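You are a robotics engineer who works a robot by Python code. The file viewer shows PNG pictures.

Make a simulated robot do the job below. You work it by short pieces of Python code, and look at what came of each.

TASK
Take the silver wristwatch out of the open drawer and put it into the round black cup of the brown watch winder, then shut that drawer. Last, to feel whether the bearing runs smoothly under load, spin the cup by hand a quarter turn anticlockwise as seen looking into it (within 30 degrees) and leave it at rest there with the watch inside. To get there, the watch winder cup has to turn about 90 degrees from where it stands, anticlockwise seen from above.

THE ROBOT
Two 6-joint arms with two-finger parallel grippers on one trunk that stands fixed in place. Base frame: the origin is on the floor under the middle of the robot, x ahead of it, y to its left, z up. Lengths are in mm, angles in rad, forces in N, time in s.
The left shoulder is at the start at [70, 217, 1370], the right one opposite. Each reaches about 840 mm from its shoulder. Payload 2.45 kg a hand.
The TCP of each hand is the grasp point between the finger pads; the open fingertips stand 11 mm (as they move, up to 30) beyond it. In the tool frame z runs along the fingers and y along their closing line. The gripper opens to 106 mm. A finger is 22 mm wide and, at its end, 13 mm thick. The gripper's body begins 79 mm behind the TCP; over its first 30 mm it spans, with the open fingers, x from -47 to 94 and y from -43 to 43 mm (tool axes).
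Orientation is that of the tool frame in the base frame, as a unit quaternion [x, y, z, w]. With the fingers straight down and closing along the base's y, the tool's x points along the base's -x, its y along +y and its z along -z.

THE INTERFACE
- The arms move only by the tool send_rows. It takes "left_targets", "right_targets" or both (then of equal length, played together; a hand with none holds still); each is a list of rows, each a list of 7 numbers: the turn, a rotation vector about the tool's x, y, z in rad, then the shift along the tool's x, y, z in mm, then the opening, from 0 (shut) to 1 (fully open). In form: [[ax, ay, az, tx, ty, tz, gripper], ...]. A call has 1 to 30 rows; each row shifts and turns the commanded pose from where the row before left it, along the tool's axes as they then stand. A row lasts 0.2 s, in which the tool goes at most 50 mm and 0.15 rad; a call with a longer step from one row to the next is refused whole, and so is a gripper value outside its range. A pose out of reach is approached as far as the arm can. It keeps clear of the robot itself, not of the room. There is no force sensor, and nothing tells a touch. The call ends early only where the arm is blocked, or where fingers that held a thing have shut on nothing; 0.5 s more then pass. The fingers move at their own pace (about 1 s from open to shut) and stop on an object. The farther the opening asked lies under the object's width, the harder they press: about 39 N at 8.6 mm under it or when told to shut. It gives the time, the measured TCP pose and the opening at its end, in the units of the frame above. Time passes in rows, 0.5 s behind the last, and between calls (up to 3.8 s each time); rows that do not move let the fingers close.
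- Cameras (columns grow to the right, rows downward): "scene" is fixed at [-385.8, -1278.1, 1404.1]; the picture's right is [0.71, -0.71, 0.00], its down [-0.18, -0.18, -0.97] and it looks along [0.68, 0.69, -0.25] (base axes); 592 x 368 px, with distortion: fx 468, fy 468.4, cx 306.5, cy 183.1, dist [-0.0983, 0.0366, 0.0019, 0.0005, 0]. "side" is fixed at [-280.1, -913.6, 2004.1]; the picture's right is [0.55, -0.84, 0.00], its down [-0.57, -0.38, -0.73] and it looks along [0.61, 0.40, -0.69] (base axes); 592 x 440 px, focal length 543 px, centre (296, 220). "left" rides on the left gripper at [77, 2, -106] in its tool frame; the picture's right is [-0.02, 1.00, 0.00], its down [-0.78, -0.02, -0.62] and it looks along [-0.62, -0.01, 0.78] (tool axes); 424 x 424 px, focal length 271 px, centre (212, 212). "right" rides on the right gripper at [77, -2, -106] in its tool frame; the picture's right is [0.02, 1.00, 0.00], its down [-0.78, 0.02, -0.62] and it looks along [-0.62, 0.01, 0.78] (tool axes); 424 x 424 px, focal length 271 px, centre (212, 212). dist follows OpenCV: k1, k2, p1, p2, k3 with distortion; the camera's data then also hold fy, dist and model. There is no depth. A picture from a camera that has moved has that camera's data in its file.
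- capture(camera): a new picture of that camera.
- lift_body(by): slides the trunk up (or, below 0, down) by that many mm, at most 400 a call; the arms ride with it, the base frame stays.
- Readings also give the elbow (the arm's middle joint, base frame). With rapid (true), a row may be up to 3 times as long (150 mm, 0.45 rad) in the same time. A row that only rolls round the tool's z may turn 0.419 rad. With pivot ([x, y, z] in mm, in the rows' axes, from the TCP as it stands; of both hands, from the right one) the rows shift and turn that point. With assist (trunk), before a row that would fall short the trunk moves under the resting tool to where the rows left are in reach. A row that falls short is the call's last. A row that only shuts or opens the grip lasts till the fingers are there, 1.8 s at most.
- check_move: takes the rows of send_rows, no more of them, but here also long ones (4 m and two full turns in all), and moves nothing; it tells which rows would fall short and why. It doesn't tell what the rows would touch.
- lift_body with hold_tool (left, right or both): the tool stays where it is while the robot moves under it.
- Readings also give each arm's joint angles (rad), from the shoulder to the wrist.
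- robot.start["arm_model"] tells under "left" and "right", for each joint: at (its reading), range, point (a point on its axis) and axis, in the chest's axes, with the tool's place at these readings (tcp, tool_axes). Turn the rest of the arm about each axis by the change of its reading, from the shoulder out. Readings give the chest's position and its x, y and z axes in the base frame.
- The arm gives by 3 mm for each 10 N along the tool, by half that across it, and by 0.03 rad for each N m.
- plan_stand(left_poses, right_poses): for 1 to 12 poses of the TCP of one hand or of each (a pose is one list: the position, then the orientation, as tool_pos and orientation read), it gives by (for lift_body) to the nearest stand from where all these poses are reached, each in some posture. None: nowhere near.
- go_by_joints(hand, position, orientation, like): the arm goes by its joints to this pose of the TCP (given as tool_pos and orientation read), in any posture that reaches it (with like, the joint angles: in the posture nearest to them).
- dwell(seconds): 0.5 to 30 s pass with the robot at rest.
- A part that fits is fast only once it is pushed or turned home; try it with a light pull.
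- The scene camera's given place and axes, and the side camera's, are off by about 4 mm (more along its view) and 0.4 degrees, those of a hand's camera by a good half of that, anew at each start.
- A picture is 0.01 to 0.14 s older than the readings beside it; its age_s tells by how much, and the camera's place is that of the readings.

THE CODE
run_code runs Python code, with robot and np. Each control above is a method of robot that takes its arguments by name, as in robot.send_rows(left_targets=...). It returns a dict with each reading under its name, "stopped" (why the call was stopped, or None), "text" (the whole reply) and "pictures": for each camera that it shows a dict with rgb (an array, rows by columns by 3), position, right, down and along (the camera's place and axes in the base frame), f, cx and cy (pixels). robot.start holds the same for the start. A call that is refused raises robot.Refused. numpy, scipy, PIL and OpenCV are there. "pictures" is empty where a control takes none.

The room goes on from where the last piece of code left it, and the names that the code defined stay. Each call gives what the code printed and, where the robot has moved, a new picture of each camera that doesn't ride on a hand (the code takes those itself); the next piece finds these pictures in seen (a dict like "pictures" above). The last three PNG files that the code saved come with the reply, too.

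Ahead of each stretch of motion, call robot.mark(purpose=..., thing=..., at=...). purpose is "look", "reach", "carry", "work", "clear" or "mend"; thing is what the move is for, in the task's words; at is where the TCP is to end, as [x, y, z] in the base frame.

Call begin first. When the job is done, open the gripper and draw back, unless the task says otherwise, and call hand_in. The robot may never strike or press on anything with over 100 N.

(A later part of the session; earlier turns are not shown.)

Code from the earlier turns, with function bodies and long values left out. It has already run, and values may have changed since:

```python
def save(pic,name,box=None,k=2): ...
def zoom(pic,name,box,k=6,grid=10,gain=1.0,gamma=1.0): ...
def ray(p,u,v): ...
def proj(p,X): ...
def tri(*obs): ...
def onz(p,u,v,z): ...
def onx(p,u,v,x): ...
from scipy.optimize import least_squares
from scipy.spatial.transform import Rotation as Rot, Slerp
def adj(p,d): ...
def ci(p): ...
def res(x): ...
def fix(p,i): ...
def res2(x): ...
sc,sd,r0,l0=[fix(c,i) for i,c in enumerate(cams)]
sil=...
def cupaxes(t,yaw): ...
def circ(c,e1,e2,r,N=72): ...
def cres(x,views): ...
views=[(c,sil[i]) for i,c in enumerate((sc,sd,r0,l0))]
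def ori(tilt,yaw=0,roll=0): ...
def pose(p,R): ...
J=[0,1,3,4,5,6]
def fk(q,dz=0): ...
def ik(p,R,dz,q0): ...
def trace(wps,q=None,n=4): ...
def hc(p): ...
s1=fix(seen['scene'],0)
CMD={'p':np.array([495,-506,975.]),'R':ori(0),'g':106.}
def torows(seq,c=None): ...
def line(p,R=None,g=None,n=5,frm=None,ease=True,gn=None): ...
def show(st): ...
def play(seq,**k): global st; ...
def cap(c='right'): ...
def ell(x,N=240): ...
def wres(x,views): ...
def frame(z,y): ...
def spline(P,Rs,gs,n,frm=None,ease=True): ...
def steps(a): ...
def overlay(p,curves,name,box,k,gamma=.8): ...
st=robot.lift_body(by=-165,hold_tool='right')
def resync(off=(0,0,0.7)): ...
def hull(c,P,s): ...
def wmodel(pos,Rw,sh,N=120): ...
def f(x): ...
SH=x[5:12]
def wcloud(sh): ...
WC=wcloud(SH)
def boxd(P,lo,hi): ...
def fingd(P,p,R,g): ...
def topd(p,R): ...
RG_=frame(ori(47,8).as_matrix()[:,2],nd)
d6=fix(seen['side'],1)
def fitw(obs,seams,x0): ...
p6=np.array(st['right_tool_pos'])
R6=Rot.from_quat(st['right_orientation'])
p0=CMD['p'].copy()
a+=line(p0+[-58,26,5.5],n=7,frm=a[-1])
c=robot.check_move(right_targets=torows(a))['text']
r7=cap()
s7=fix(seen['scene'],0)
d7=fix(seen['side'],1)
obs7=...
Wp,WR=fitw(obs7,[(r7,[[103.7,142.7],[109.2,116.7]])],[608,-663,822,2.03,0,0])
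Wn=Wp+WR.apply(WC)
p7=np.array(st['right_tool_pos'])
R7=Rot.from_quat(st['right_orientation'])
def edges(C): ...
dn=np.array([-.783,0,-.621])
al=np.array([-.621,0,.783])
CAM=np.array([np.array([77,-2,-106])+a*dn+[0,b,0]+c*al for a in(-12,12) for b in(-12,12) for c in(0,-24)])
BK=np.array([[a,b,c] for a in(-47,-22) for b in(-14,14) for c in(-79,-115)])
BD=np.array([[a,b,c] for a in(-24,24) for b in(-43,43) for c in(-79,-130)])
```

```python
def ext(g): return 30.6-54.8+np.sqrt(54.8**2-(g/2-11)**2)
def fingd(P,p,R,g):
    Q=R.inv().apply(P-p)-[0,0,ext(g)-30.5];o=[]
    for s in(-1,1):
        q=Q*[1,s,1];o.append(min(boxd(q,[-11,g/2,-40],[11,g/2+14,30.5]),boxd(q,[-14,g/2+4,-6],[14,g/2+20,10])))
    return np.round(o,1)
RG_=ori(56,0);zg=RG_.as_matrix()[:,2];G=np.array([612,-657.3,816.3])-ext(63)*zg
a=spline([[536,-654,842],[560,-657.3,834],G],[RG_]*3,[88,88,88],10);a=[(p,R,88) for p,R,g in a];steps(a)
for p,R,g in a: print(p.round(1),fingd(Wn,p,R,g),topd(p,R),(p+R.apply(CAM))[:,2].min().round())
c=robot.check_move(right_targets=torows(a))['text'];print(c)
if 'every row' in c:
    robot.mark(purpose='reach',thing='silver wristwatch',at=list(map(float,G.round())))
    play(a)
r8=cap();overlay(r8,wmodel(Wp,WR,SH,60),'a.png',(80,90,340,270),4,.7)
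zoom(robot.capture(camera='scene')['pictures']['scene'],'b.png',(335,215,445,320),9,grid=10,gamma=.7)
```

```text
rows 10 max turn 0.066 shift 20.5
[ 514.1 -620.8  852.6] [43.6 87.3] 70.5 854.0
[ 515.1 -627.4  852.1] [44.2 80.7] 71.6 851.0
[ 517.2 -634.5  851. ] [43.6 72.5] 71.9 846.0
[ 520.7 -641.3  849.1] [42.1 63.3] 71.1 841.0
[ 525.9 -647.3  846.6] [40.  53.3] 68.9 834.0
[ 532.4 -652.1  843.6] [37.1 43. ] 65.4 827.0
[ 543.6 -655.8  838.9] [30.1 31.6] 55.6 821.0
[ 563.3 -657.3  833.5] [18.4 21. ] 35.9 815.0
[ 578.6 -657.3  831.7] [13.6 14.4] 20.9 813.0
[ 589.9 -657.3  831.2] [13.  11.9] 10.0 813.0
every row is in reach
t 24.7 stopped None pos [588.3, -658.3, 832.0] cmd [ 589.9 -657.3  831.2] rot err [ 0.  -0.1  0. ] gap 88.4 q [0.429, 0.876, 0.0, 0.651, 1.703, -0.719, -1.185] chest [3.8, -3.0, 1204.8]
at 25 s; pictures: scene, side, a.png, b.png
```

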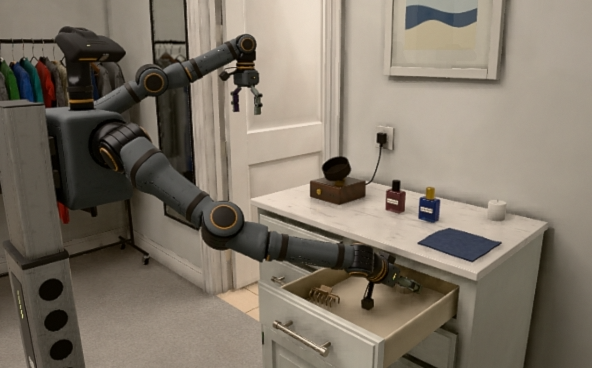

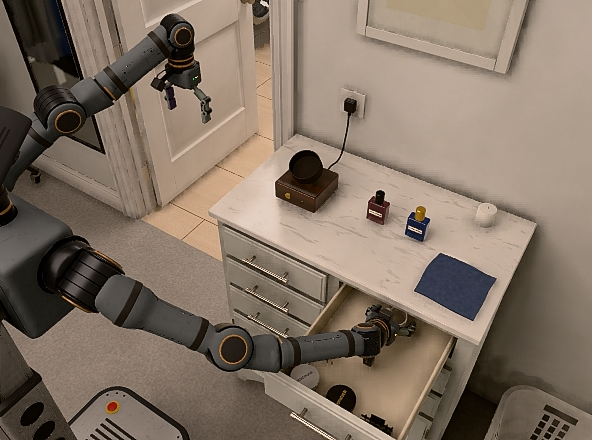

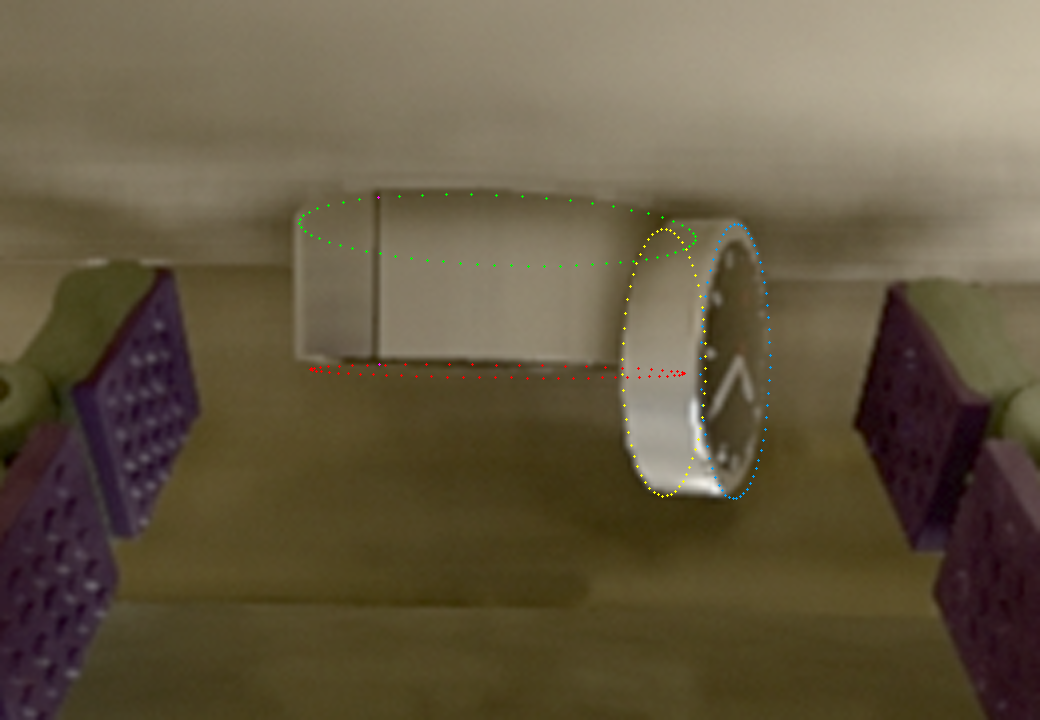

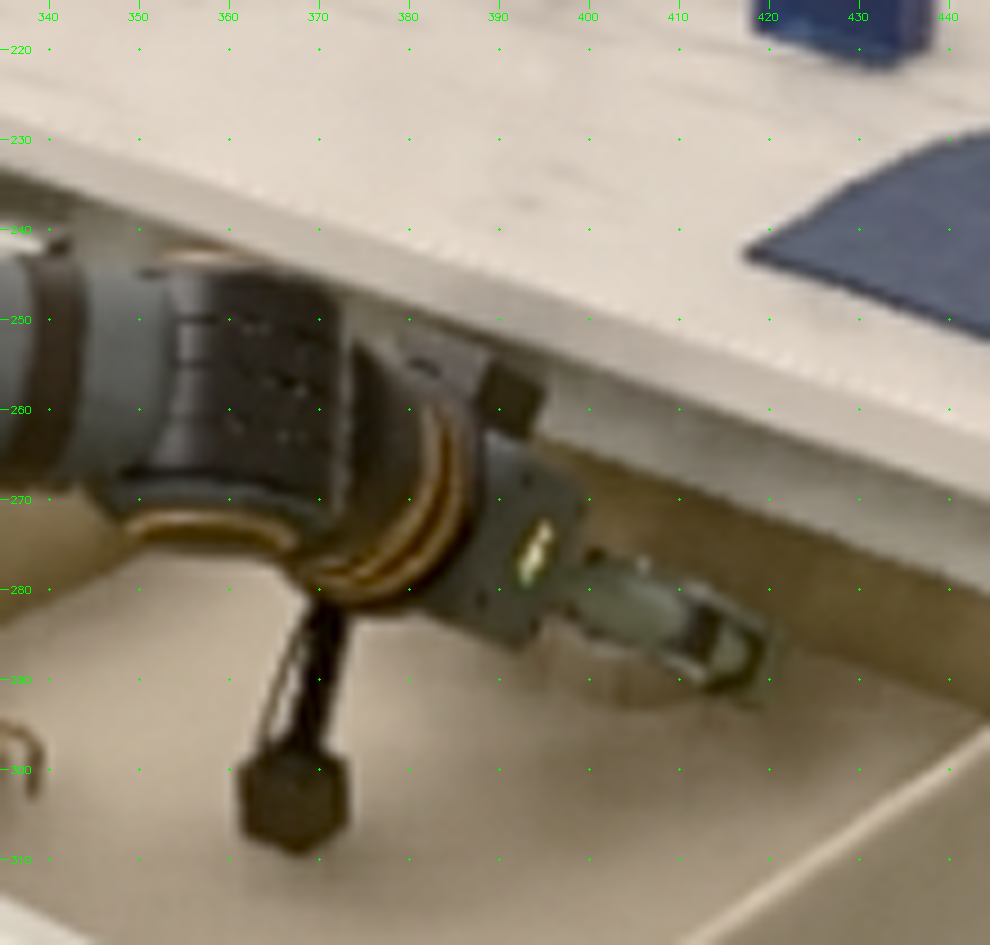

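```python
a=line(G+[3.5,0.7,-0.5],g=72,n=1);a+=line(a[-1][0],g=51,n=1,frm=a[-1])
play(a)
r9=cap();overlay(r9,wmodel(Wp,WR,SH,60),'a.png',(80,90,340,270),4,.7)
```

```text
t 25.6 stopped None pos [592.3, -656.3, 832.3] cmd [ 593.4 -656.6  830.7] rot err [ 0.1 -0.1  0.1] gap 64.1 q [0.452, 0.867, 0.0, 0.634, 1.686, -0.721, -1.189] chest [3.3, -2.2, 1205.9]
at 26 s; pictures: scene, side, a.png
```

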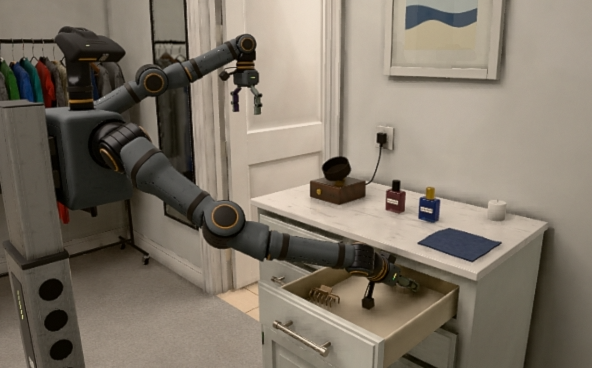

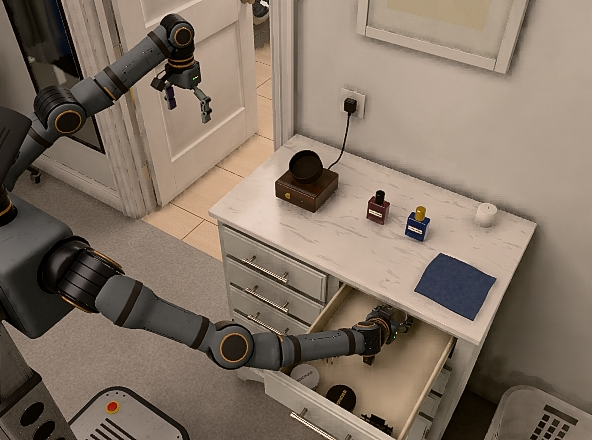

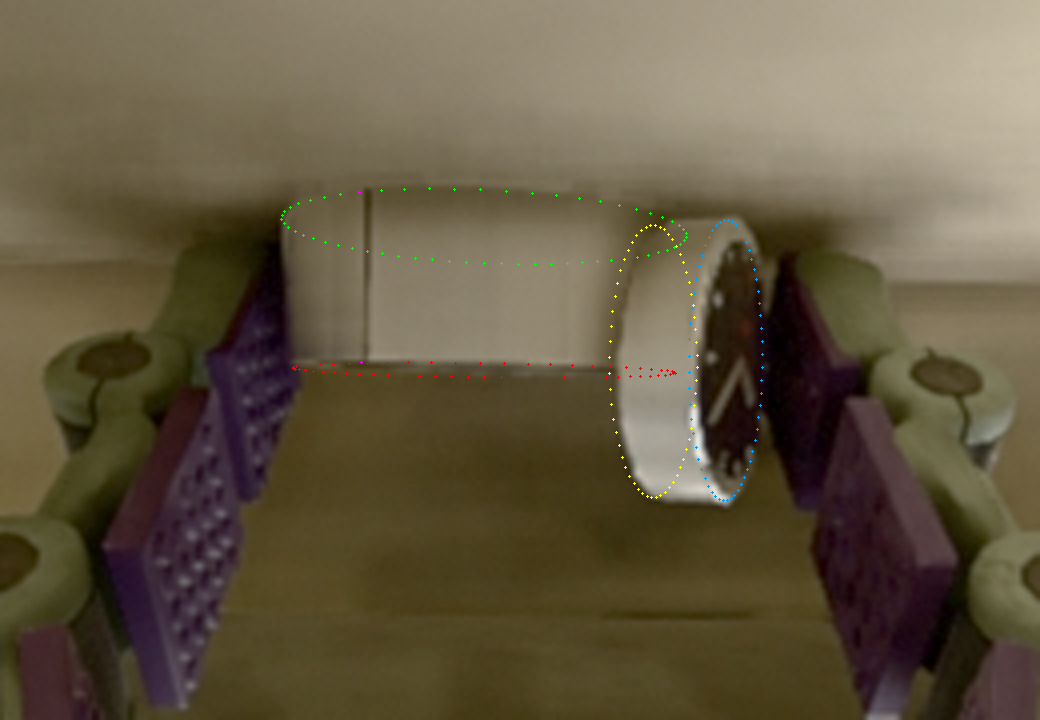

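```python
p9=np.array(st['right_tool_pos']);R9=Rot.from_quat(st['right_orientation'])
WT=R9.inv().apply(Wp+[0,0.7,-0.3]-p9);WRT=R9.inv()*WR;WCt=WT+WRT.apply(WC)
def wclear(p,R):
    P=p+R.apply(WCt);return round(boxd(P,[560,-880,918],[1030,-60,942])),round(boxd(P,[582,-880,880],[1030,-60,920])),round(P[:,2].min()-803.5)
a=spline([[578,-656.6,841],[530,-656.6,862]],[ori(56),ori(48)],[51,51],6);steps(a)
cupc=np.array([769,-261.3,1061.7]);e1,e2,n=cupaxes(np.radians(25),0)
HC=cupc+95*n+[-15,-10,0]
b=spline([[497,-650,915],[495,-625,1000],[560,-490,1095],HC],[ori(32),ori(25),ori(25),ori(25)],[51]*4,20,frm=a[-1])
for p,R,g in a+b: print(p.round(),wclear(p,R),topd(p,R))
c=robot.check_move(right_targets=torows(a+b))['text'];print(c)
trace([(CMD['p'],CMD['R'],-163)]+[(p,R,-163) for p,R,g in (a+b)[1::2]],np.array(st['right_joint angles'])[J],n=1)
if 'every row' in c:
    robot.mark(purpose='carry',thing='silver wristwatch',at=list(map(float,(cupc+28*n).round())))
    play(a)
r10=cap();p_=np.array(st['right_tool_pos']);R_=Rot.from_quat(st['right_orientation'])
overlay(r10,wmodel(p_+R_.apply(WT),R_*WRT,SH,60),'a.png',(80,90,340,270),4,.7)
```

```text
rows 6 max turn 0.039 shift 14.5
[ 586. -657.  836.] (77, 39, 3) 12.8
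[ 576. -657.  842.] (70, 32, 10) 22.8
[ 563. -657.  849.] (64, 28, 15) 32.3
[ 550. -657.  855.] (58, 29, 19) 42.1
[ 538. -657.  859.] (56, 35, 22) 51.2
[ 530. -657.  862.] (56, 35, 24) 57.8
[ 521. -656.  870.] (54, 34, 29) 64.0
[ 510. -655.  881.] (52, 36, 38) 72.5
[ 501. -653.  897.] (49, 41, 51) 82.6
[ 497. -650.  918.] (38, 47, 69) 93.6
[ 496. -643.  949.] (27, 49, 98) 116.2
[ 495. -632.  985.] (31, 61, 133) 146.5
[ 496. -616. 1013.] (44, 75, 161) 170.2
[ 505. -592. 1038.] (55, 86, 186) 189.6
[ 521. -561. 1060.] (71, 98, 208) 206.6
[ 540. -526. 1079.] (89, 112, 227) 221.7
[ 558. -493. 1094.] (103, 125, 242) 234.4
[ 576. -462. 1105.] (115, 137, 253) 245.5
[ 595. -432. 1116.] (125, 147, 264) 256.1
[ 614. -403. 1125.] (135, 157, 273) 265.5
[ 633. -376. 1133.] (143, 165, 281) 273.3
[ 652. -350. 1139.] (149, 171, 287) 279.4
[ 670. -326. 1144.] (153, 175, 291) 283.7
[ 687. -305. 1146.] (156, 178, 294) 286.3
[ 702. -286. 1147.] (157, 179, 295) 287.6
[ 714. -271. 1148.] (157, 179, 296) 288.0
right hand would fall short: row 11, 12, 13, 14, 15 (row 11: the arm can't take that pose from this posture; short by 27.0 mm and 0.035 rad; another posture of the arm reaches the last pose; with assist the robot looks for a place from which the rows are in reach)
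[ 576. -657.  842.] -163 q [ 0.35  0.92  0.74  1.72 -0.71 -1.11] err 0/0 elb [ 159. -453. 1045.] wr [ 397. -657.  965.]
[ 550. -657.  855.] -163 q [ 0.17  1.03  0.93  1.7  -0.7  -0.91] err 0/0 elb [ 124. -472. 1060.] wr [ 381. -657.  991.]
[ 530. -657.  862.] -163 q [ 0.04  1.13  1.04  1.74 -0.69 -0.81] err 0/0 elb [ 104. -485. 1079.] wr [ 369. -657. 1007.]
[ 510. -655.  881.] -163 q [-0.08  1.27  1.14  1.73 -0.75 -0.63] err 0/0 elb [  92. -501. 1115.] wr [ 368. -655. 1045.]
[ 497. -650.  918.] -163 q [-0.07  1.39  1.21  1.66 -0.93 -0.45] err 0/0 elb [  95. -509. 1149.] wr [ 383. -650. 1102.]
[ 495. -632.  985.] -163 q [-0.08  1.57  1.29  1.74 -1.06 -0.33] err 1/1 elb [  99. -514. 1203.] wr [ 399. -632. 1179.]
[ 505. -592. 1038.] -163 q [-0.02  1.67  1.41  1.74 -1.13 -0.17] err 0/0 elb [ 100. -513. 1234.] wr [ 413. -592. 1234.]
[ 540. -526. 1079.] -163 q [-0.25  2.05  1.5   2.1  -0.92 -0.08] err 0/0 elb [ 132. -480. 1332.] wr [ 448. -526. 1276.]
[ 576. -462. 1105.] -163 q [-0.38  2.35  1.51  2.39 -0.8  -0.06] err 0/0 elb [ 174. -428. 1389.] wr [ 484. -462. 1302.]
[ 614. -403. 1125.] -163 q [-0.46  2.57  1.48  2.65 -0.73 -0.09] err 8/8 elb [ 207. -379. 1416.] wr [ 514. -410. 1319.]
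[ 652. -350. 1139.] -163 q [-0.43  2.57  1.55  2.8  -0.58 -0.19] err 53/53 elb [ 201. -379. 1420.] wr [ 506. -398. 1312.]
[ 687. -305. 1146.] -163 q [-0.41  2.57  1.64  2.86 -0.43 -0.23] err 93/93 elb [ 195. -379. 1423.] wr [ 495. -382. 1301.]
[ 714. -271. 1148.] -163 q [-0.39  2.57  1.71  2.86 -0.31 -0.23] err 126/126 elb [ 191. -379. 1425.] wr [ 485. -370. 1290.]
at 26 s; pictures: scene, side, a.png
```

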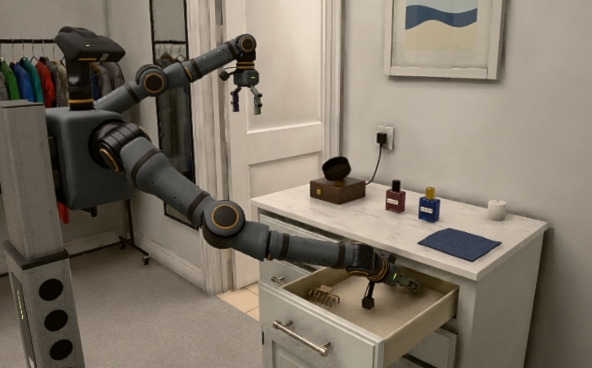

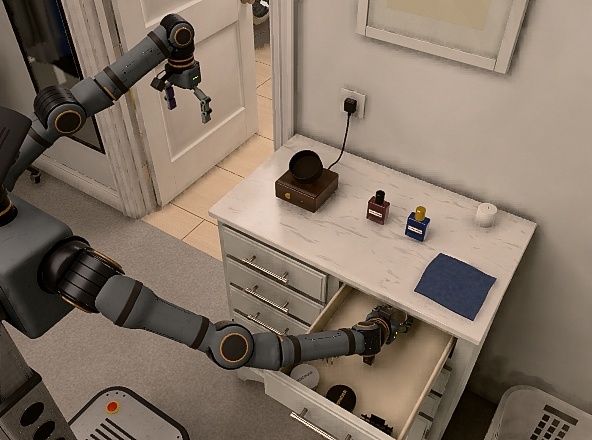

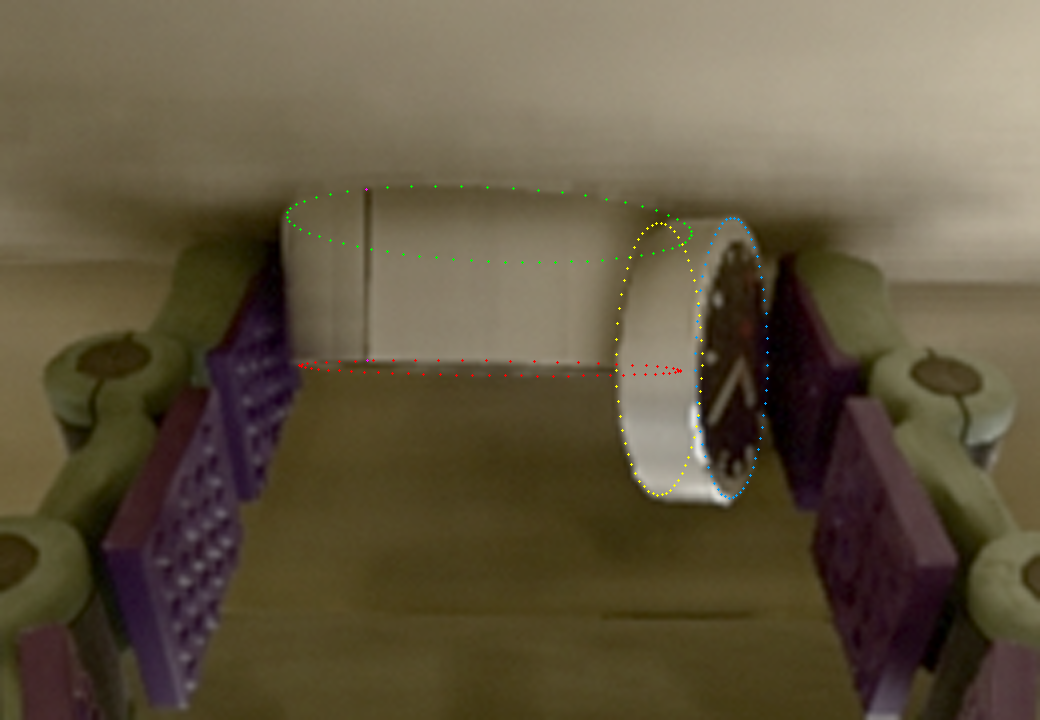

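```python
q0=np.array([0,0.8,1.2,1.0,-1,0])
for dz in(-50,-20,10):
    print('dz',dz,'spin',[ (lambda r:(r[0].round(2),round(r[1])))(ik(cupc-3*n,ori(25,0,ro),dz,np.array([1,.1,.6,.1,-1,0]))) for ro in(0,)])
    for y,z,t,h in[(-545,845,60,0),(-545,835,70,0),(-660,872,70,-20),(-545,845,60,-25),(-660,872,65,-30),(-545,845,50,-25)]:
        R=ori(t,h);q=q0;o=[]
        for xt in(565,400,300,215):
            q,e=ik(np.array([xt,y,z])-R.apply([0,0,30]),R,dz,q);o.append('%s %d'%(q.round(1),e))
        print(y,z,t,h,*o)
```

```text
dz -50 spin [(array([ 1.19,  0.08,  0.53,  0.06, -1.28, -0.07]), 0)]
-545 845 60 0 [-0.1  0.8  1.1  1.9 -0.3 -1.2] 0 [-0.6  1.1  1.3  2.9 -0.3 -1.8] 50 [-0.5  0.9  0.8  2.9 -1.  -2. ] 93 [-0.2  0.8  0.   2.9 -1.7 -2.3] 93
-545 835 70 0 [-0.   0.7  0.9  2.6 -0.4 -2. ] 0 [-0.4  0.9  0.9  2.9 -0.8 -2.1] 59 [-0.   0.7  0.   2.9 -1.6 -2.4] 72 [-0.2  0.7  0.   2.9 -1.7 -2.4] 75
-660 872 70 -20 [ 0.   0.8  0.9 -0.2  0.2  1. ] 0 [-0.8  1.1  1.3  1.4  0.5 -0. ] 0 [-1.2  1.2  1.4  1.5  0.8  0.1] 3 [-1.2  1.   1.2  1.2  1.   0.2] 19
-545 845 60 -25 [-0.1  0.6  1.4 -0.1 -0.4  0.9] 0 [-0.8  1.1  1.7 -0.9 -0.6  2.2] 0 [-1.2  1.1  1.8 -1.2 -0.8  2.6] 13 [-1.2  0.8  1.6 -1.6 -0.8  2.8] 42
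-660 872 65 -30 [ 0.   0.8  1.1 -0.2 -0.2  1. ] 0 [-0.9  1.2  1.5 -1.1 -0.5  2.6] 0 [-1.2  1.2  1.5 -1.3 -0.8  3. ] 17 [-1.2  1.   1.4 -1.5 -0.9  3. ] 39
-545 845 50 -25 [-0.1  0.7  1.4  0.3 -0.6  0.6] 0 [-1.   1.4  1.8 -0.5 -0.6  2.2] 0 [-1.2  1.2  1.8 -0.9 -0.7  2.4] 32 [-1.2  0.9  1.7 -1.3 -0.7  2.5] 64
dz -20 spin [(array([ 1.19,  0.07,  0.44,  0.06, -1.2 , -0.07]), 0)]
-545 845 60 0 [ 0.   0.7  1.   2.  -0.4 -1.4] 0 [-0.6  1.   1.3  2.9 -0.4 -1.9] 36 [-0.5  0.9  0.8  2.9 -0.9 -2.1] 78 [-0.2  0.7  0.   2.9 -1.6 -2.4] 78
-545 835 70 0 [ 0.1  0.6  0.7  2.6 -0.5 -2.1] 0 [-0.3  0.8  0.8  2.9 -0.8 -2.2] 46 [-0.   0.7  0.   2.9 -1.5 -2.4] 56 [-0.2  0.7  0.   2.9 -1.6 -2.4] 62
-660 872 70 -20 [ 0.2  0.7  0.7 -0.2  0.3  0.9] 0 [-0.6  1.   1.2  1.   0.4  0.2] 0 [-1.   1.   1.3  1.2  0.7  0.2] 0 [-1.1  1.   1.2  1.2  0.9  0.2] 0
-545 845 60 -25 [-0.1  0.6  1.2 -0.2 -0.3  0.9] 0 [-0.7  0.9  1.6 -0.9 -0.4  2.1] 0 [-1.1  1.   1.7 -1.3 -0.7  2.6] 0 [-1.2  0.8  1.6 -1.6 -0.7  2.8] 20
-660 872 65 -30 [ 0.1  0.7  0.9 -0.4 -0.1  1.2] 0 [-0.7  1.   1.4 -1.3 -0.4  2.6] 0 [-1.1  1.2  1.5 -1.3 -0.7  2.9] 0 [-1.2  1.   1.4 -1.5 -0.8  3. ] 19
-545 845 50 -25 [-0.   0.6  1.3  0.2 -0.5  0.5] 0 [-0.8  1.1  1.7 -0.4 -0.4  1.7] 0 [-1.2  1.2  1.8 -0.9 -0.6  2.4] 10 [-1.2  0.9  1.7 -1.4 -0.6  2.6] 42
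dz 10 spin [(array([ 1.27,  0.07,  0.19,  0.06, -1.03, -0.08]), 0)]
-545 845 60 0 [ 0.1  0.6  0.8  2.2 -0.4 -1.7] 0 [-0.5  0.9  1.2  2.9 -0.4 -2. ] 23 [-0.5  0.8  0.8  2.9 -0.9 -2.1] 63 [-0.2  0.7  0.   2.9 -1.5 -2.4] 63
-545 835 70 0 [ 0.4  0.6  0.2  2.6 -0.8 -2.3] 0 [ 0.2  0.6  0.   2.8 -1.2 -2.4] 33 [-0.   0.7  0.   2.9 -1.4 -2.4] 41 [-0.2  0.7  0.   2.9 -1.5 -2.4] 49
-660 872 70 -20 [ 0.4  0.6  0.2 -0.3  0.5  0.8] 0 [-0.5  0.8  1.   0.7  0.5  0.4] 0 [-0.8  0.9  1.1  0.9  0.7  0.3] 0 [-0.9  0.9  1.1  0.9  0.8  0.3] 0
-545 845 60 -25 [ 0.   0.5  1.1 -0.3 -0.2  1. ] 0 [-0.6  0.8  1.5 -1.1 -0.3  2.1] 0 [-0.9  0.8  1.6 -1.4 -0.5  2.6] 0 [-1.1  0.8  1.6 -1.7 -0.7  2.8] 0
-660 872 65 -30 [0.2 0.6 0.7 0.5 0.1 0.2] 0 [-0.5  0.9  1.2  1.6  0.3 -0.4] 0 [-0.9  1.   1.3  1.6  0.6 -0.2] 0 [-1.1  1.   1.3  1.4  0.7  0. ] 0
-545 845 50 -25 [ 0.   0.6  1.1  0.2 -0.4  0.5] 0 [-0.6  0.9  1.6 -0.4 -0.4  1.5] 0 [-1.   1.1  1.7 -1.  -0.5  2.4] 0 [-1.2  0.9  1.6 -1.4 -0.6  2.7] 18
at 26 s; pictures: none, as the robot has not moved
```

```python
a=spline([[578,-656.6,841],[530,-654,862],[497,-645,893]],[ori(56),ori(47),ori(34)],[51]*3,9);steps(a)
for p,R,g in a: print(p.round(),wclear(p,R),topd(p,R))
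print([wclear(a[-1][0]+[0,0,d],a[-1][1]) for d in(30,50,70)])
c=robot.check_move(right_targets=torows(a))['text'];print(c)
if 'every row' in c:
    robot.mark(purpose='carry',thing='silver wristwatch',at=list(map(float,(cupc+28*n).round())))
    play(a)
r10=cap();p_=np.array(st['right_tool_pos']);R_=Rot.from_quat(st['right_orientation'])
overlay(r10,wmodel(p_+R_.apply(WT),R_*WRT,SH,60),'a.png',(80,90,340,270),4,.7)
```

```text
rows 9 max turn 0.061 shift 19.6
[ 585. -657.  837.] (76, 38, 4) 14.5
[ 572. -657.  844.] (69, 31, 11) 25.7
[ 554. -656.  851.] (62, 30, 16) 39.1
[ 536. -655.  859.] (57, 37, 21) 52.3
[ 523. -653.  867.] (55, 36, 26) 61.3
[ 512. -651.  875.] (55, 38, 32) 69.1
[ 504. -649.  882.] (56, 42, 37) 75.0
[ 499. -647.  889.] (56, 46, 42) 78.7
[ 497. -645.  893.] (56, 48, 45) 80.5
[(32, 45, 75), (23, 45, 95), (23, 48, 115)]
every row is in reach
t 28.7 stopped None pos [497.2, -646.0, 892.8] cmd [ 497. -645.  893.] rot err [ 0.3 -0.1  0.2] gap 64.1 q [-0.311, 1.499, 0.0, 1.255, 1.883, -0.698, -0.492] chest [3.2, -2.5, 1205.9]
at 29 s; pictures: scene, side, a.png
```

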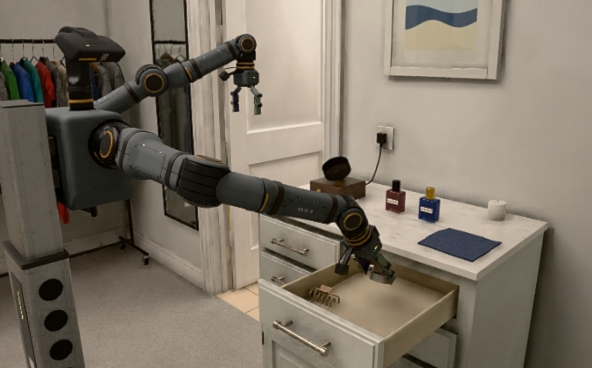

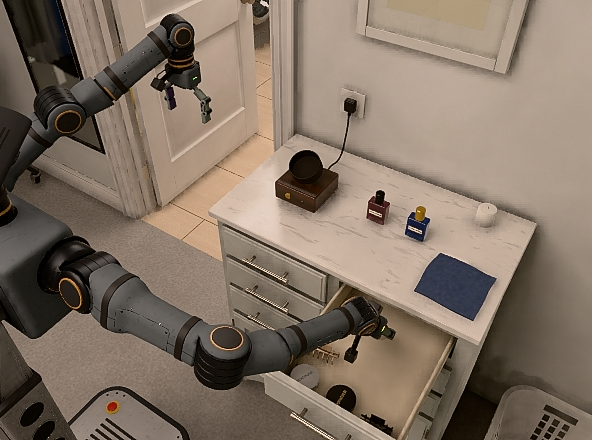

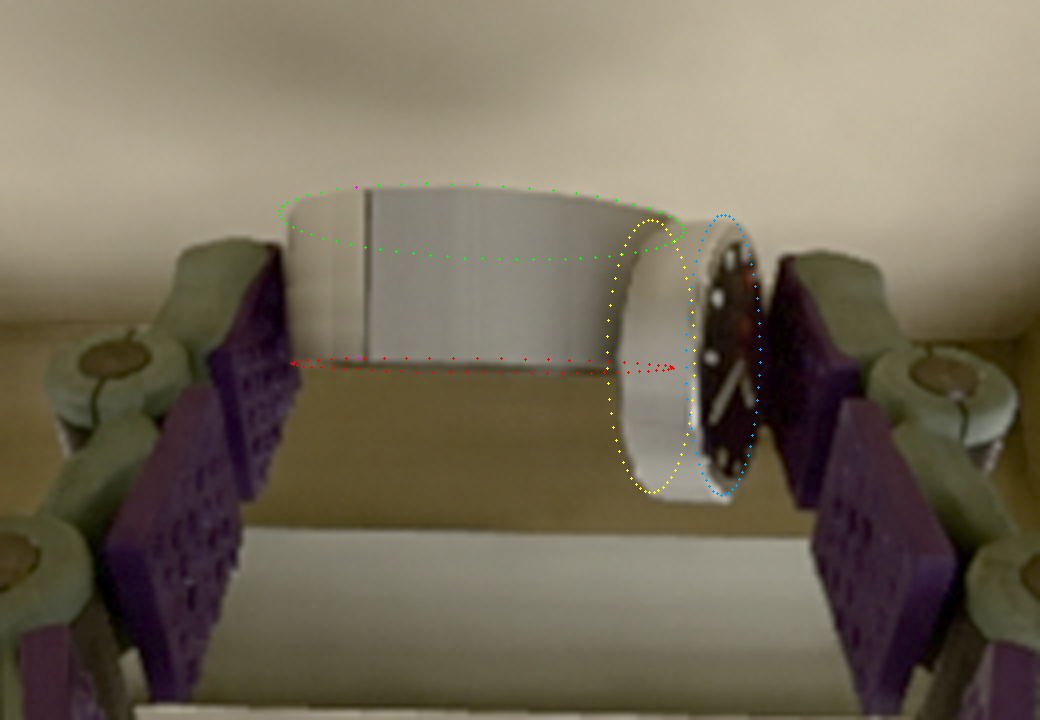

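```python
st=robot.lift_body(by=145);CMD['p']=CMD['p']+[0,0,145];show(st)
HC=cupc+90*n+[0,-3,0]
b=spline([[545,-590,1058],[625,-430,1115],HC],[ori(30),ori(27),ori(25)],[51]*3,15);steps(b)
c=robot.check_move(right_targets=torows(b))['text'];print(c)
if 'every row' in c and st['right_finger_gap']>55: play(b)
r11=cap();zoom(r11,'a.png',(0,0,424,424),2.5,grid=20,gamma=.6)
zoom(r11,'b.png',(130,40,300,220),6,grid=10,gamma=.5)
```

```text
t 31.0 stopped None pos [496.9, -645.6, 1036.9] cmd [ 497. -645. 1038.] rot err [ 0.2 -0.1 -0.1] gap 64.1 q [-0.342, 1.524, 0.0, 1.258, 1.922, -0.677, -0.503] chest [4.7, -4.2, 1347.9]
rows 15 max turn 0.026 shift 38.5
every row is in reach
t 35.3 stopped None pos [731.0, -264.5, 1141.5] cmd [ 731.  -264.3 1143.3] rot err [ 0.  -0.2  0. ] gap 64.1 q [1.002, 0.096, 0.0, 1.061, 0.077, -1.621, -0.047] chest [5.0, -1.0, 1349.6]
at 35 s; pictures: scene, side, a.png, b.png
```

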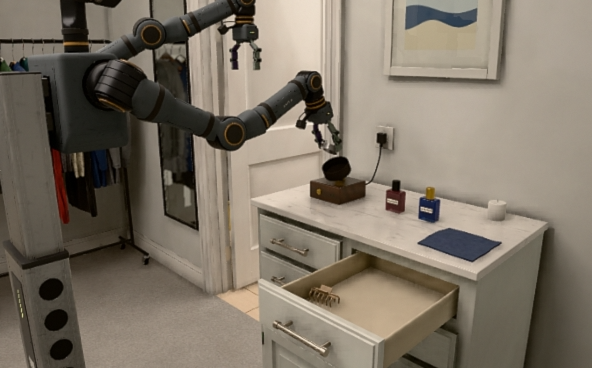

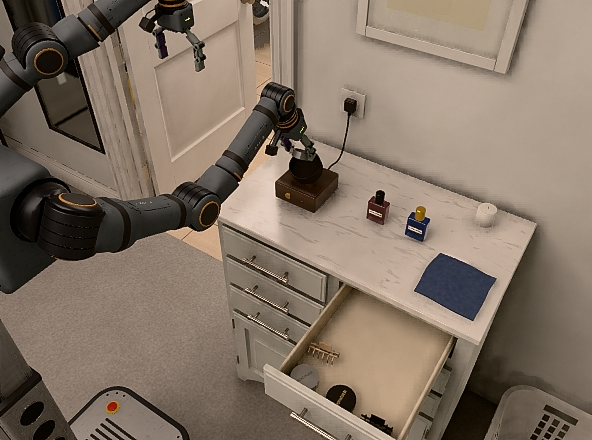

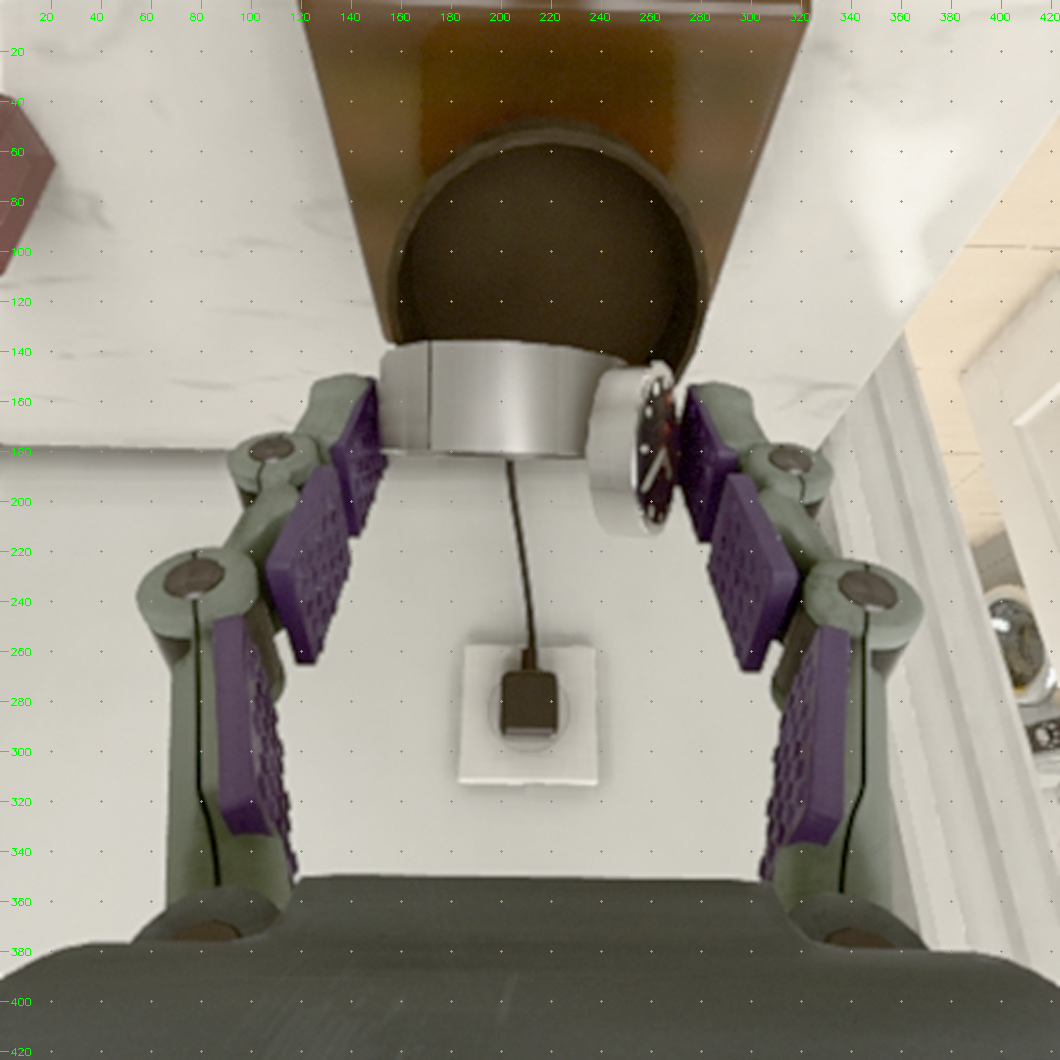

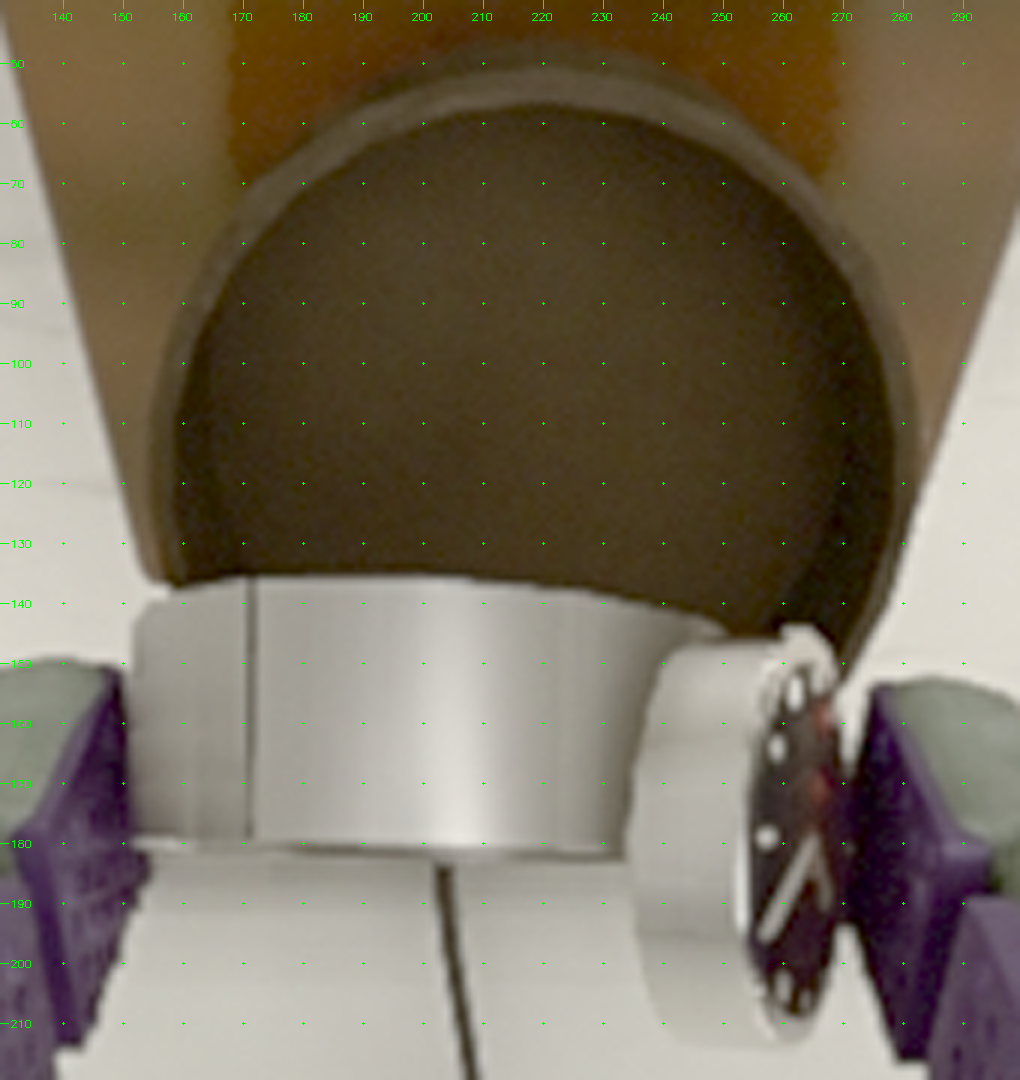

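```python
outer11=[(155,130),(154.2,115),(156.5,98),(162,83),(171,70),(185,59.3),(200,53.3),(220,50.6),(240,54),(255,61.5),(268,74),(277,90),(282.3,110),(281.7,128),(277,143)]
inner11=[(159.5,132),(158.3,115),(161,98),(167,84.5),(180,70),(200,59.3),(220,56.6),(240,60),(255,68),(268,82),(276,99),(278.5,117),(276.5,134)]
floor11=[(166.5,105),(167.5,120),(172,133),(270,110),(268,125),(262,138)]
floors=[(r11,floor11),(l0,[(61.5,167),(63,158),(69,150.5),(78,147),(63.5,177)]),(r0,[(292.7,263),(290.5,270),(284,277),(275,279.3),(267,277.7)]),(sc,[(327,170),(332,166.5),(338,164.3),(344,163.7)]),(sd,[(297,160),(302,156.7),(308,155.3),(314,156.5)])]
def f(x):
    e1,e2,n=cupaxes(x[3],x[4]);c=x[:3]
    r=list(cres(x[:7]+[0,0,0,0,0,x[9],0],views)*0.7)
    r+=hull(r11,circ(c,e1,e2,x[5]),outer11)+hull(r11,circ(c,e1,e2,x[7]),inner11)+hull(r11,circ(c-x[6]*n,e1,e2,x[5]),[(220,46)])
    for cam,s in floors: r+=list(np.array(hull(cam,circ(c-x[8]*n,e1,e2,x[7]),s))*.5)
    return np.array(r+[x[4]/0.03])
C=least_squares(f,[769,-261,1062,.436,0,45,38,42,30,0.3],x_scale=[1,1,1,.02,.02,1,1,1,1,1]);cx_=C.x
print(cx_.round(2),np.degrees(cx_[3:5]),C.fun.std())
cupc=cx_[:3];e1,e2,n=cupaxes(cx_[3],cx_[4]);RO,RI,DEP=cx_[5],cx_[7],cx_[8]
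cur=[circ(cupc,e1,e2,RO),circ(cupc,e1,e2,RI),circ(cupc-DEP*n,e1,e2,RI),circ(cupc-cx_[6]*n,e1,e2,RO)]
overlay(r11,cur,'a.png',(130,30,300,200),5,.5)
s11=fix(seen['scene'],0);p_=np.array(st['right_tool_pos']);R_=Rot.from_quat(st['right_orientation'])
FT=np.array([[a,b,c] for a in(-11,11) for b in(-32,-45) for c in(26.5,0)])
overlay(s11,cur+[p_+R_.apply(edges(FT))]+wmodel(p_+R_.apply(WT),R_*WRT,SH,40)[:2],'b.png',(305,115,370,195),12,.5)
```

```text
[ 7.6669e+02 -2.5883e+02  1.0598e+03  5.1000e-01 -2.0000e-02  4.7270e+01
  3.6040e+01  4.4100e+01  3.3100e+01 -1.8800e+00] [29.11081982 -1.19765124] 0.75132323165526
at 35 s; pictures: a.png, b.png
```

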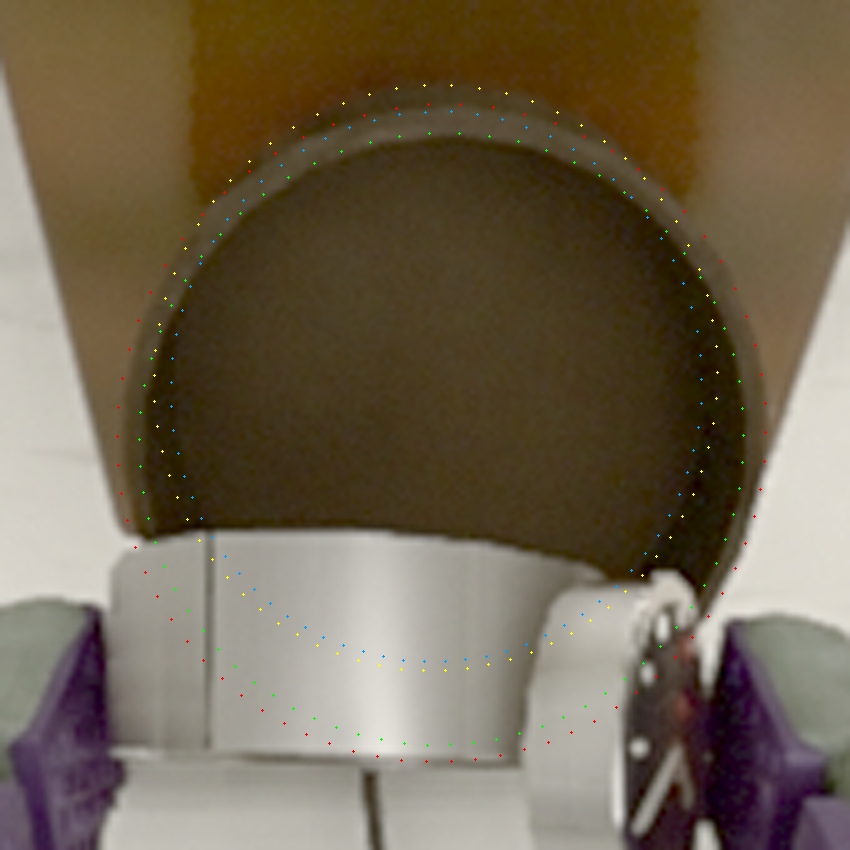

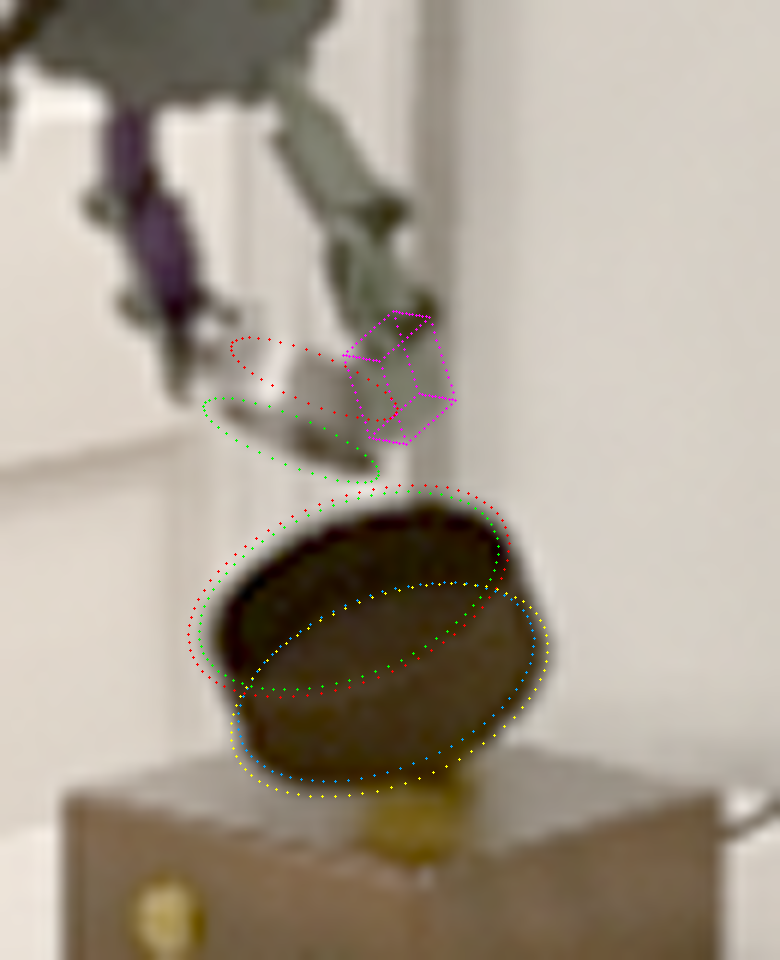

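```python
def sh(c,d):
    q=dict(c);q['cx']=c['cx']+d[0];q['cy']=c['cy']+d[1];return q
rim_in={0:[(325.5,171.5),(330,172.7),(336,171.5),(342,168.7),(346,165)],1:[(297,177.7),(303,178),(310,176.3),(316,171.5),(319,165)],2:[(258.8,265),(262,256),(270,250.3),(279,248.8),(286,250.5)],3:[(84,146.5),(92,153),(98,162.5),(100.3,171)]}
flo={0:floors[3][1],1:floors[4][1],2:floors[2][1],3:floors[1][1]}
def f(x,near):
    e1,e2,n=cupaxes(x[3],x[4]);c=x[:3];o=x[9:17].reshape(4,2);cs_=[sh(cam,d) for cam,d in zip((sc,sd,r0,l0),o)]
    r=list(cres(x[:7],[(cs_[i],sil[i]) for i in range(4)])/.3)
    for i in range(4):
        r+=list(np.array(hull(cs_[i],circ(c,e1,e2,(x[5]+x[7])/2),rim_in[i])+hull(cs_[i],circ(c-x[8]*n,e1,e2,x[7]),flo[i]))/.45)
    for cam,ou,inn in near: r+=list(np.array(hull(cam,circ(c,e1,e2,x[5]),ou)+hull(cam,circ(c,e1,e2,x[7]),inn))/.5)
    r+=hull(r11,circ(c-x[6]*n,e1,e2,x[5]),[(220,46)])+hull(r11,circ(c-x[8]*n,e1,e2,x[7]),floor11)
    return np.array(r+list(o.ravel()/0.9))
fcup=f
C=least_squares(fcup,[769,-261,1062,.436,0,45,38,42,30]+[0]*8,args=([(r11,outer11,inner11)],),x_scale=[1,1,1,.02,.02]+[1]*12);cx_=C.x
np.set_printoptions(suppress=True)
print(cx_.round(2),np.degrees(cx_[3:5]),C.fun.std())
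cupc=cx_[:3];e1,e2,n=cupaxes(cx_[3],cx_[4]);RO,RI,DEP=cx_[5],cx_[7],cx_[8]
cur=[circ(cupc,e1,e2,RO),circ(cupc,e1,e2,RI),circ(cupc-DEP*n,e1,e2,RI),circ(cupc-cx_[6]*n,e1,e2,RO)]
overlay(r11,cur,'a.png',(130,30,300,200),5,.5)
print('watch in tool',WCt.min(0),WCt.max(0),WCt[WCt[:,2].argmax()])
```

```text
[ 763.61 -258.88 1062.26    0.49    0.02   46.05   32.04   43.1    29.53
    1.67    1.27    1.89    0.63   -2.61    0.11   -0.82    2.6 ] [28.14106131  1.32249005] 1.0733571759846472
watch in tool [-17.68721677 -31.48848015  -7.49736521] [31.42151347 31.90956137 54.85551282] [-2.53615054 -0.67160489 54.85551282]
at 35 s; pictures: a.png
```

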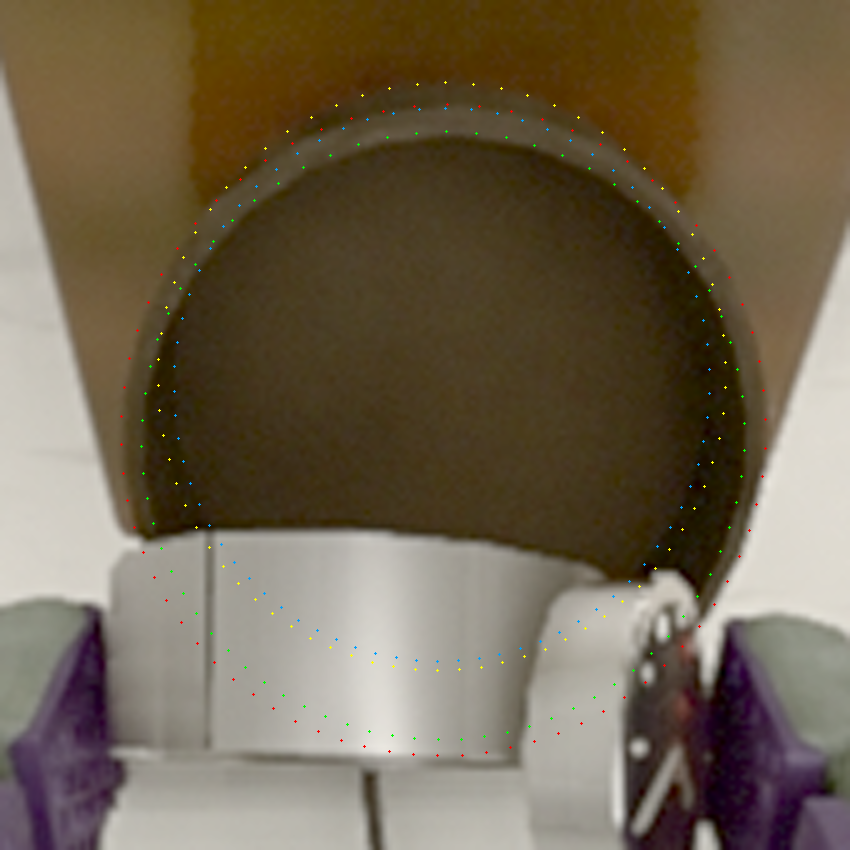

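```python
RP=ori(29,0)
def cupco(P): return (np.atleast_2d(P)-cupc)@np.c_[e1,e2,n]
print(e1,e2,n)
for xi in(14,16,18,20,22):
  for yy in(-3,-1.5,0):
    Q=cupco(cupc+xi*e1+yy*e2+28.5*n+RP.apply(WCt));m=Q[:,2]<1
    print(xi,yy,'wall clr',(RI-np.hypot(Q[m,0],Q[m,1]).max()).round(1),'low',Q[Q[:,2].argmin()].round(1))
PL=cupc+18*e1-1.5*e2+28.5*n
a=spline([PL+35*n,PL+10*n],[RP,RP],[51,51],6);steps(a)
c=robot.check_move(right_targets=torows(a+line(PL,n=1,frm=a[-1])))['text'];print(c)
if 'every row' in c: play(a)
r12=cap();overlay(r12,cur,'a.png',(110,60,320,250),5,.5);zoom(r12,'b.png',(110,60,320,250),5,grid=10,gamma=.5)
s12=fix(robot.capture(camera='scene')['pictures']['scene'],0);zoom(s12,'c.png',(305,125,370,195),12,grid=5,gamma=.5)
```

```text
[0.8815542  0.02035148 0.47164394] [-0.02307976  0.99973363  0.        ] [-0.47151831 -0.01088543  0.88178909]
14 -3 wall clr 5.8 low [ 17.3  -4.3 -26.3]
14 -1.5 wall clr 7.1 low [ 17.3  -2.8 -26.3]
14 0 wall clr 8.3 low [ 17.3  -1.3 -26.3]
16 -3 wall clr 4.7 low [ 19.3  -4.3 -26.3]
16 -1.5 wall clr 5.9 low [ 19.3  -2.8 -26.3]
16 0 wall clr 7.0 low [ 19.3  -1.3 -26.3]
18 -3 wall clr 3.4 low [ 21.3  -4.3 -26.3]
18 -1.5 wall clr 4.6 low [ 21.3  -2.8 -26.3]
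18 0 wall clr 5.6 low [ 21.3  -1.3 -26.3]
20 -3 wall clr 2.1 low [ 23.3  -4.3 -26.3]
20 -1.5 wall clr 3.2 low [ 23.3  -2.8 -26.3]
20 0 wall clr 4.1 low [ 23.3  -1.3 -26.3]
22 -3 wall clr 0.7 low [ 25.3  -4.3 -26.3]
22 -1.5 wall clr 1.6 low [ 25.3  -2.8 -26.3]
22 0 wall clr 2.5 low [ 25.3  -1.3 -26.3]
rows 6 max turn 0.028 shift 9.9
every row is in reach
t 37.1 stopped None pos [763.1, -261.1, 1103.6] cmd [ 761.4 -260.4 1104.7] rot err [ 0.1 -0.1  0.1] gap 64.1 q [1.014, 0.082, 0.0, 0.894, 0.068, -1.396, -0.051] chest [5.0, -1.0, 1349.6]
at 37 s; pictures: scene, side, a.png, b.png, c.png
```

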